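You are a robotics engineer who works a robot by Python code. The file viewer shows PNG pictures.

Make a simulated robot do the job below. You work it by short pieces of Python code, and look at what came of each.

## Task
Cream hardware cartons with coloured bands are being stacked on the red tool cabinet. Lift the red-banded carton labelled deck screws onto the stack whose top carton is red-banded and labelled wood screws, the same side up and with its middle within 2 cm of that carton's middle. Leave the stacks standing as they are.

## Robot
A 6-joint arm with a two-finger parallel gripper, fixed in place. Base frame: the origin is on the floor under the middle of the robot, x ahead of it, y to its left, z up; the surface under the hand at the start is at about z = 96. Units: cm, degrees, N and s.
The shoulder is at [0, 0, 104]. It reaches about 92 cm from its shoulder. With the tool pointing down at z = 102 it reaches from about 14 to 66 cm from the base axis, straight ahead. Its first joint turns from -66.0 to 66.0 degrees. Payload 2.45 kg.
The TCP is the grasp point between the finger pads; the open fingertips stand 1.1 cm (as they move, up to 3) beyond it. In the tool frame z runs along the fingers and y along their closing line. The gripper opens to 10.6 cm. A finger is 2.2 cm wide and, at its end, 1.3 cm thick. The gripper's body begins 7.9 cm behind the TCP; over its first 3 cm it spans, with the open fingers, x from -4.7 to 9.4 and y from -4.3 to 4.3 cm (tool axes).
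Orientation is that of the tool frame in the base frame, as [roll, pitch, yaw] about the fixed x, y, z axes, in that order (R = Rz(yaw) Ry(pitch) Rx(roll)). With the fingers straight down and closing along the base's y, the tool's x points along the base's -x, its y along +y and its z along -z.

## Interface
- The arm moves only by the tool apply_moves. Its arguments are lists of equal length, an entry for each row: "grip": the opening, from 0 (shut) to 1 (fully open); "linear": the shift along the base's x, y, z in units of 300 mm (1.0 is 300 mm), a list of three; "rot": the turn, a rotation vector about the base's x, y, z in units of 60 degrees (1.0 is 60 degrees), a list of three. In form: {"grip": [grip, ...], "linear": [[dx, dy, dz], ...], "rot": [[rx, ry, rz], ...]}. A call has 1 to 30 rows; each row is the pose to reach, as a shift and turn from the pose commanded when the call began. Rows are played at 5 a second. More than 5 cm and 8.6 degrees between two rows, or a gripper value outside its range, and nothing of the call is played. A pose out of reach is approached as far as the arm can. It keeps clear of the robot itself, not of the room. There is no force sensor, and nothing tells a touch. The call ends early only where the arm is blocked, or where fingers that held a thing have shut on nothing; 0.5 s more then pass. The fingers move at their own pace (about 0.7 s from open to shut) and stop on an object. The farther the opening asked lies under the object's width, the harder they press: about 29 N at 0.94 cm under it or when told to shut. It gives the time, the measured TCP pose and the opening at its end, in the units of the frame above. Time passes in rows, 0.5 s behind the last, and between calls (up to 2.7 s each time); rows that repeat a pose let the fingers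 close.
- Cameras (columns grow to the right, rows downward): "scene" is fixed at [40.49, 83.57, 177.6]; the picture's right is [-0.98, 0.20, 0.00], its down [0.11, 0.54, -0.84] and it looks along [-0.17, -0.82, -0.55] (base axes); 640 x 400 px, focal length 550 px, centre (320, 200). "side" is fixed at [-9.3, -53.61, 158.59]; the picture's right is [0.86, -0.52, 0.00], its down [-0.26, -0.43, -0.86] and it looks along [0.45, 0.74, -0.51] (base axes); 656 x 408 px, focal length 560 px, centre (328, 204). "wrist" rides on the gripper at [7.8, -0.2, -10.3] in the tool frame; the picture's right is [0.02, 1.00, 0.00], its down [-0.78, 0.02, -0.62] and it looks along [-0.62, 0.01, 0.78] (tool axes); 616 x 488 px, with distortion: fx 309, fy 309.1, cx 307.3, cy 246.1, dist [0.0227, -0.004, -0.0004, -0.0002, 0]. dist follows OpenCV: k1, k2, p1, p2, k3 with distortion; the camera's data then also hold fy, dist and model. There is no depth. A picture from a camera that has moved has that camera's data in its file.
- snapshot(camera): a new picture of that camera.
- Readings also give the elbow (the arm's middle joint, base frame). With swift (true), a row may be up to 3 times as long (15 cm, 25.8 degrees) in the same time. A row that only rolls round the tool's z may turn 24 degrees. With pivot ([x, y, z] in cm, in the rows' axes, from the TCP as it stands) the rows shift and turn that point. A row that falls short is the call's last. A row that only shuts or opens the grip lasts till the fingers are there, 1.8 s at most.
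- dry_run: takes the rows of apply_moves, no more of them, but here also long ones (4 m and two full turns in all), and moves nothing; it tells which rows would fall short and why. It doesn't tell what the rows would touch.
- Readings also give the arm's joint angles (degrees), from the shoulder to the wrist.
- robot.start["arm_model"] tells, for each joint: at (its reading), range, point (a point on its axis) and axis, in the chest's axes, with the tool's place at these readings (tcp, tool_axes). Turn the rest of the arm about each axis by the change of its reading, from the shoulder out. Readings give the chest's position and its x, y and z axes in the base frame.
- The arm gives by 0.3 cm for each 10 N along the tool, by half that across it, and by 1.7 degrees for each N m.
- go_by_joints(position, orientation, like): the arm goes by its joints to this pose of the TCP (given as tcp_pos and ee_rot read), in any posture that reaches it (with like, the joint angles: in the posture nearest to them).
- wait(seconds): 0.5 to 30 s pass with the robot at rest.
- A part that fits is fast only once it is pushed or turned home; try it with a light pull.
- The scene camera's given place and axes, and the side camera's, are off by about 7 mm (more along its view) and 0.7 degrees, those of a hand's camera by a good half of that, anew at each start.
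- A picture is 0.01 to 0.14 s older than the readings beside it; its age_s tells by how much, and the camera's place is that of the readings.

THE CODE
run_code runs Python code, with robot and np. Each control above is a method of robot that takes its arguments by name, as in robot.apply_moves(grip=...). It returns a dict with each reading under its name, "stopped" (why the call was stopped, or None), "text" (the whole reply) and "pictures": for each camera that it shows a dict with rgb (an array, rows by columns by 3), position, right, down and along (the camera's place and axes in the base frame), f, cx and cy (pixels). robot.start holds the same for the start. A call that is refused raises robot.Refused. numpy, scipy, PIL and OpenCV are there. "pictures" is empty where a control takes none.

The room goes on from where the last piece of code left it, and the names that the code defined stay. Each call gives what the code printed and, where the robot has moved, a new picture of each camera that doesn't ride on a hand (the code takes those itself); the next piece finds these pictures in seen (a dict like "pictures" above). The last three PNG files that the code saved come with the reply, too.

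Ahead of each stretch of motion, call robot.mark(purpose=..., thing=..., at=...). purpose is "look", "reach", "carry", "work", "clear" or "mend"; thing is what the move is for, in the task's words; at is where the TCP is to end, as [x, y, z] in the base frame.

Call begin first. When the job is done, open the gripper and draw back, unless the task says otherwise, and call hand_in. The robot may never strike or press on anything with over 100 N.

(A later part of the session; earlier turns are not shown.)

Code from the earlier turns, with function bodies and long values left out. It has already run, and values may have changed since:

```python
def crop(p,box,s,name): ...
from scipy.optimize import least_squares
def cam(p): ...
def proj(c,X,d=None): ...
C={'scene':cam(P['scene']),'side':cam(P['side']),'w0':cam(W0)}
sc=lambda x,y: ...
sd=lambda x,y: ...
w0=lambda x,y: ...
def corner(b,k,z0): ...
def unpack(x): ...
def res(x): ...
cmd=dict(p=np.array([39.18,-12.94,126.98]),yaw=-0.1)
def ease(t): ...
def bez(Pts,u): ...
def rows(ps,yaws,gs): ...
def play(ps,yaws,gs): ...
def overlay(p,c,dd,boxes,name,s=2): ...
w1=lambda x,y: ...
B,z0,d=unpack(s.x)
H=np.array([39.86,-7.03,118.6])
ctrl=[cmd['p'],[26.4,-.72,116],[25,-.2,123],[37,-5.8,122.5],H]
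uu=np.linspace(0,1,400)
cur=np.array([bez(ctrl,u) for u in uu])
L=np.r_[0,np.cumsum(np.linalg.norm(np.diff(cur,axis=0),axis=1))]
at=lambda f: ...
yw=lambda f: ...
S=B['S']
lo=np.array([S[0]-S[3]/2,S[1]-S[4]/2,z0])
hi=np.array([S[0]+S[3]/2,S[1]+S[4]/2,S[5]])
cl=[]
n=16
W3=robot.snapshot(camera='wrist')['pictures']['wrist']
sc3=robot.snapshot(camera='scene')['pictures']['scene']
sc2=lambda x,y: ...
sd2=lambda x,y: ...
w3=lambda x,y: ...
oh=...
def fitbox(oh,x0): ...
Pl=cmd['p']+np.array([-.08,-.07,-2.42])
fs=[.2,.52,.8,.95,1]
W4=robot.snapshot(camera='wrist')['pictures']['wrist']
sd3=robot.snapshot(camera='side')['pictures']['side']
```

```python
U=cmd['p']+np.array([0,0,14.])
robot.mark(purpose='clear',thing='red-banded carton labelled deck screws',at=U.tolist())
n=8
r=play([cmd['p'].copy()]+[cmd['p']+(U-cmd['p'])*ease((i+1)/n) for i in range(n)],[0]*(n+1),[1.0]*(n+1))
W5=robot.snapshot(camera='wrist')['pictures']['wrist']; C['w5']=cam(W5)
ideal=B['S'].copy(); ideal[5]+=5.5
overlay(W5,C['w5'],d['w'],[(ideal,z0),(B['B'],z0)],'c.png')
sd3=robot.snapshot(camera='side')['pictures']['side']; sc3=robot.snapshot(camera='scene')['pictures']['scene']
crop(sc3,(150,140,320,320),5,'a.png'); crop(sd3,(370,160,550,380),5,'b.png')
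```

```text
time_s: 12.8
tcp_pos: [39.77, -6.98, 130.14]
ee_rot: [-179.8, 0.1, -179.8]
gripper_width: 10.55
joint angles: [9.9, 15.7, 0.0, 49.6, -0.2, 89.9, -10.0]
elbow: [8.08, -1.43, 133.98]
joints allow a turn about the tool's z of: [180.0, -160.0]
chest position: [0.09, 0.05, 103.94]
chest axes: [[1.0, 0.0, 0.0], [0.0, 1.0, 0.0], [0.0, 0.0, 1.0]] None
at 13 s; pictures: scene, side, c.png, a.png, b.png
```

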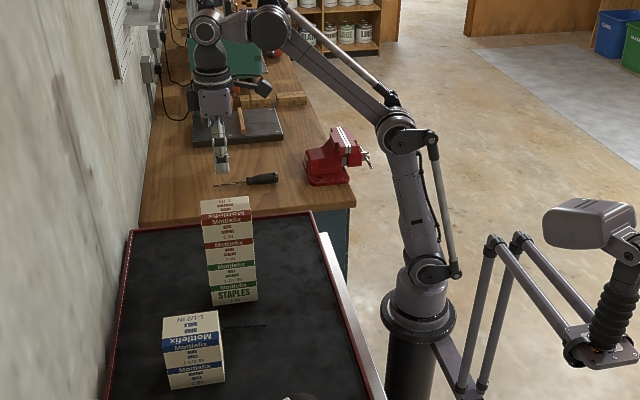

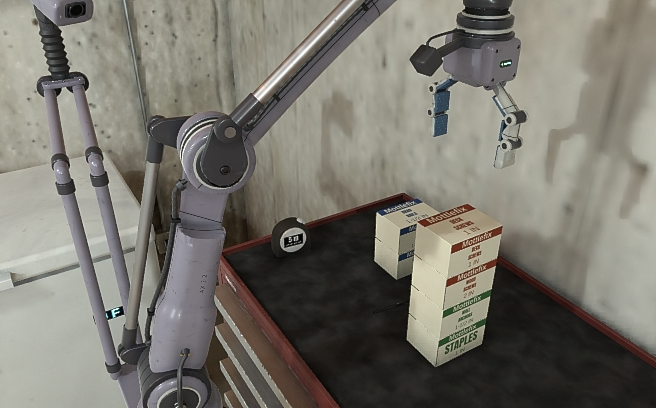

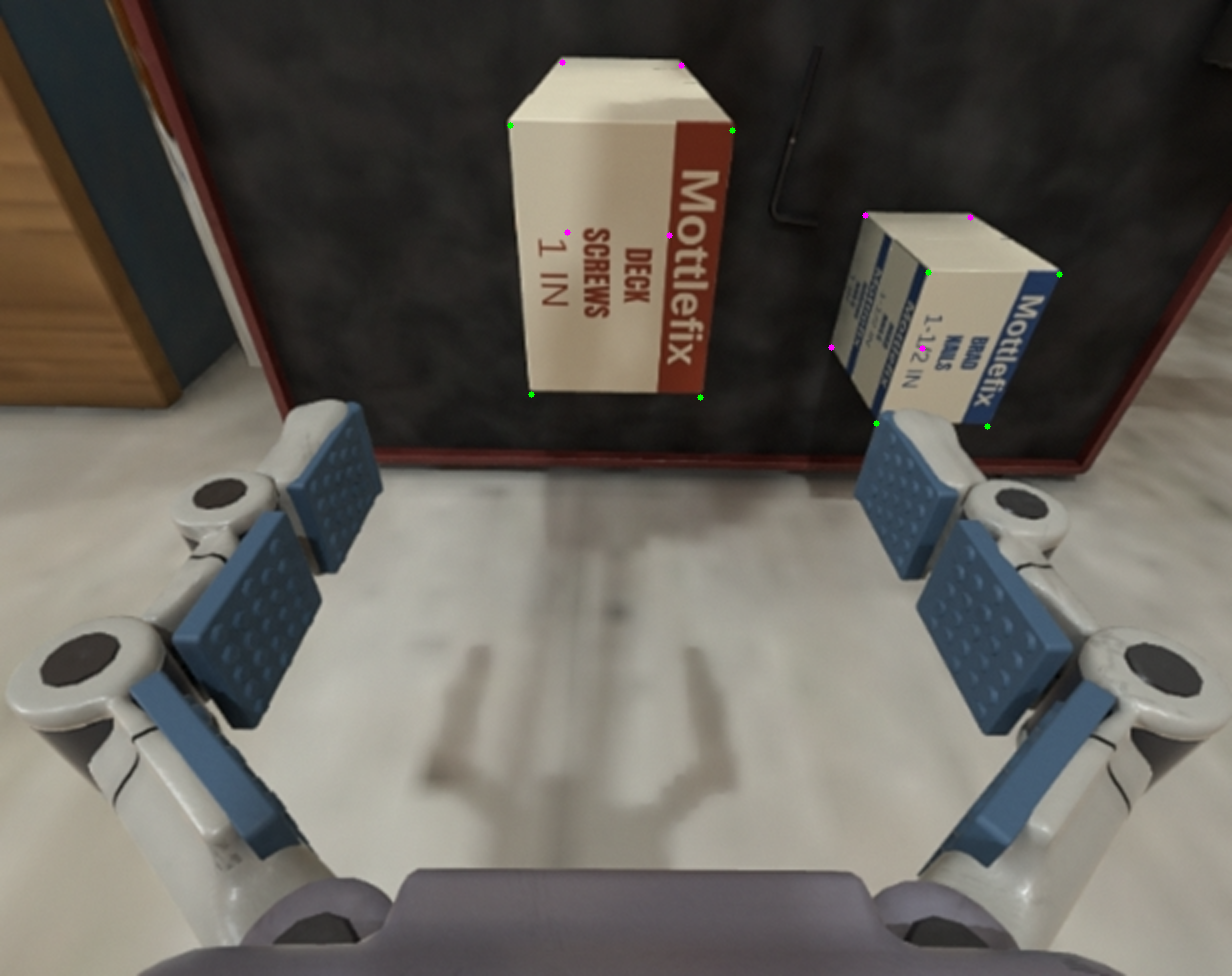

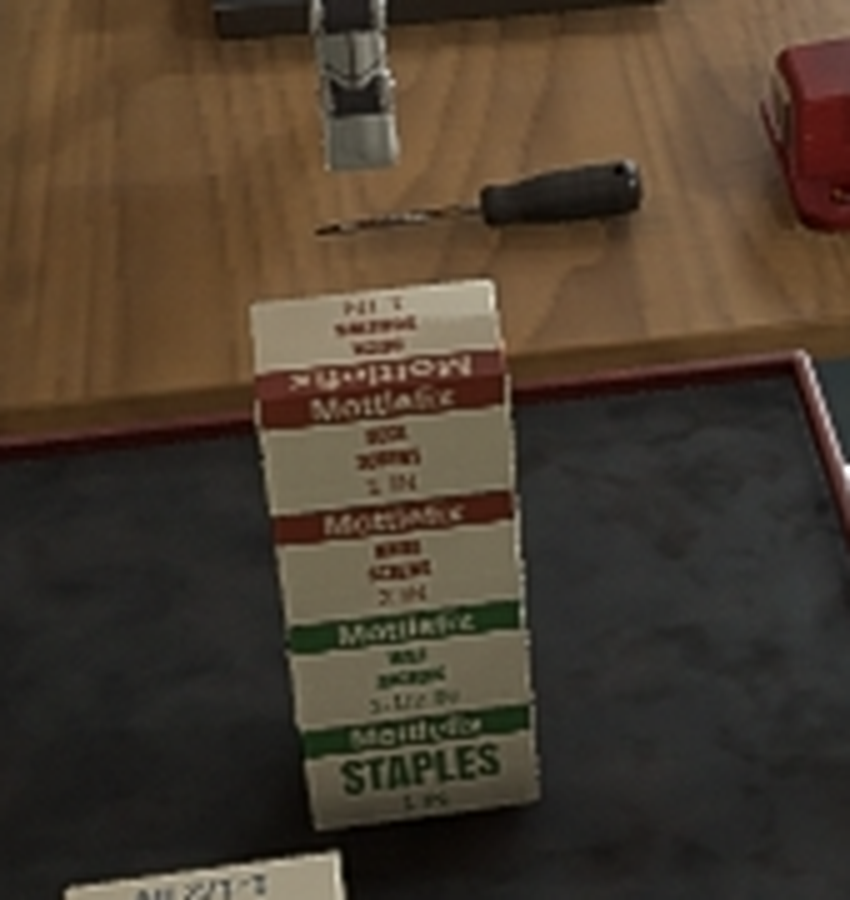

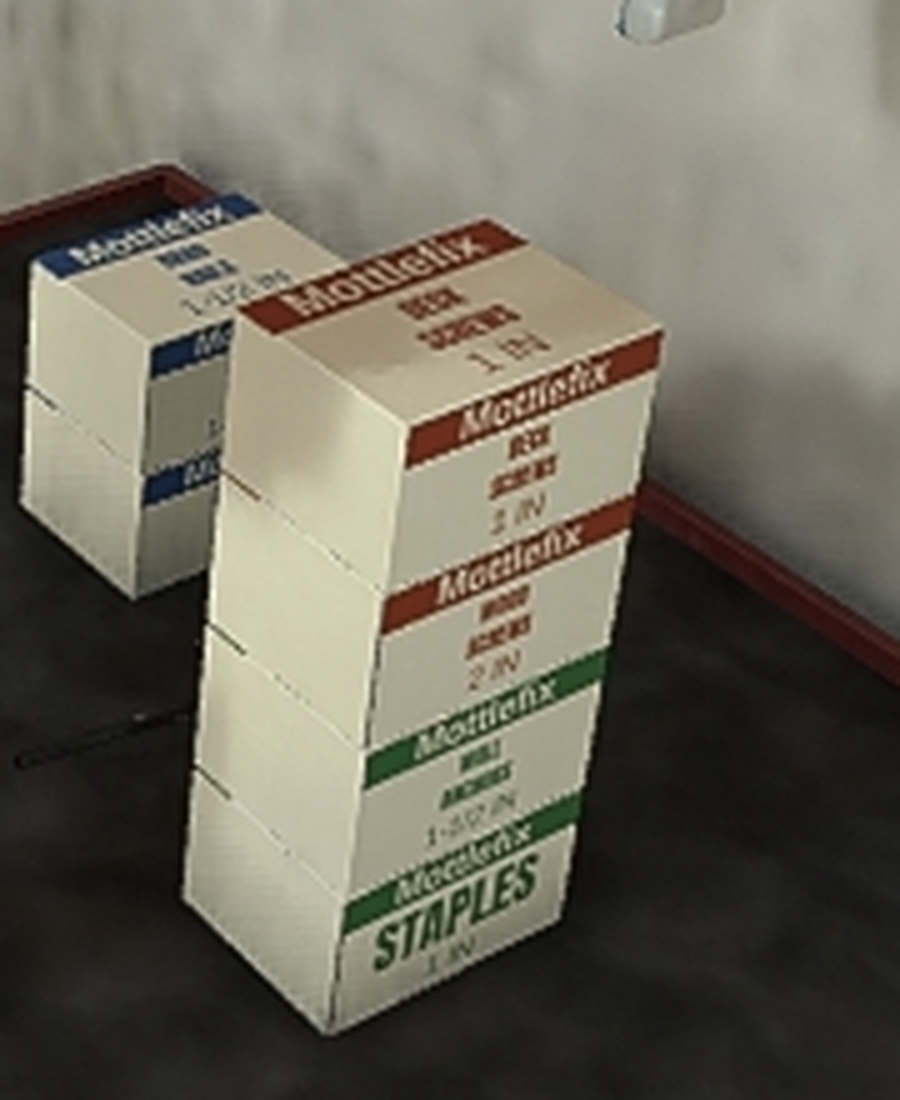

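Request:
hand_in()

```text
Handed in.
```

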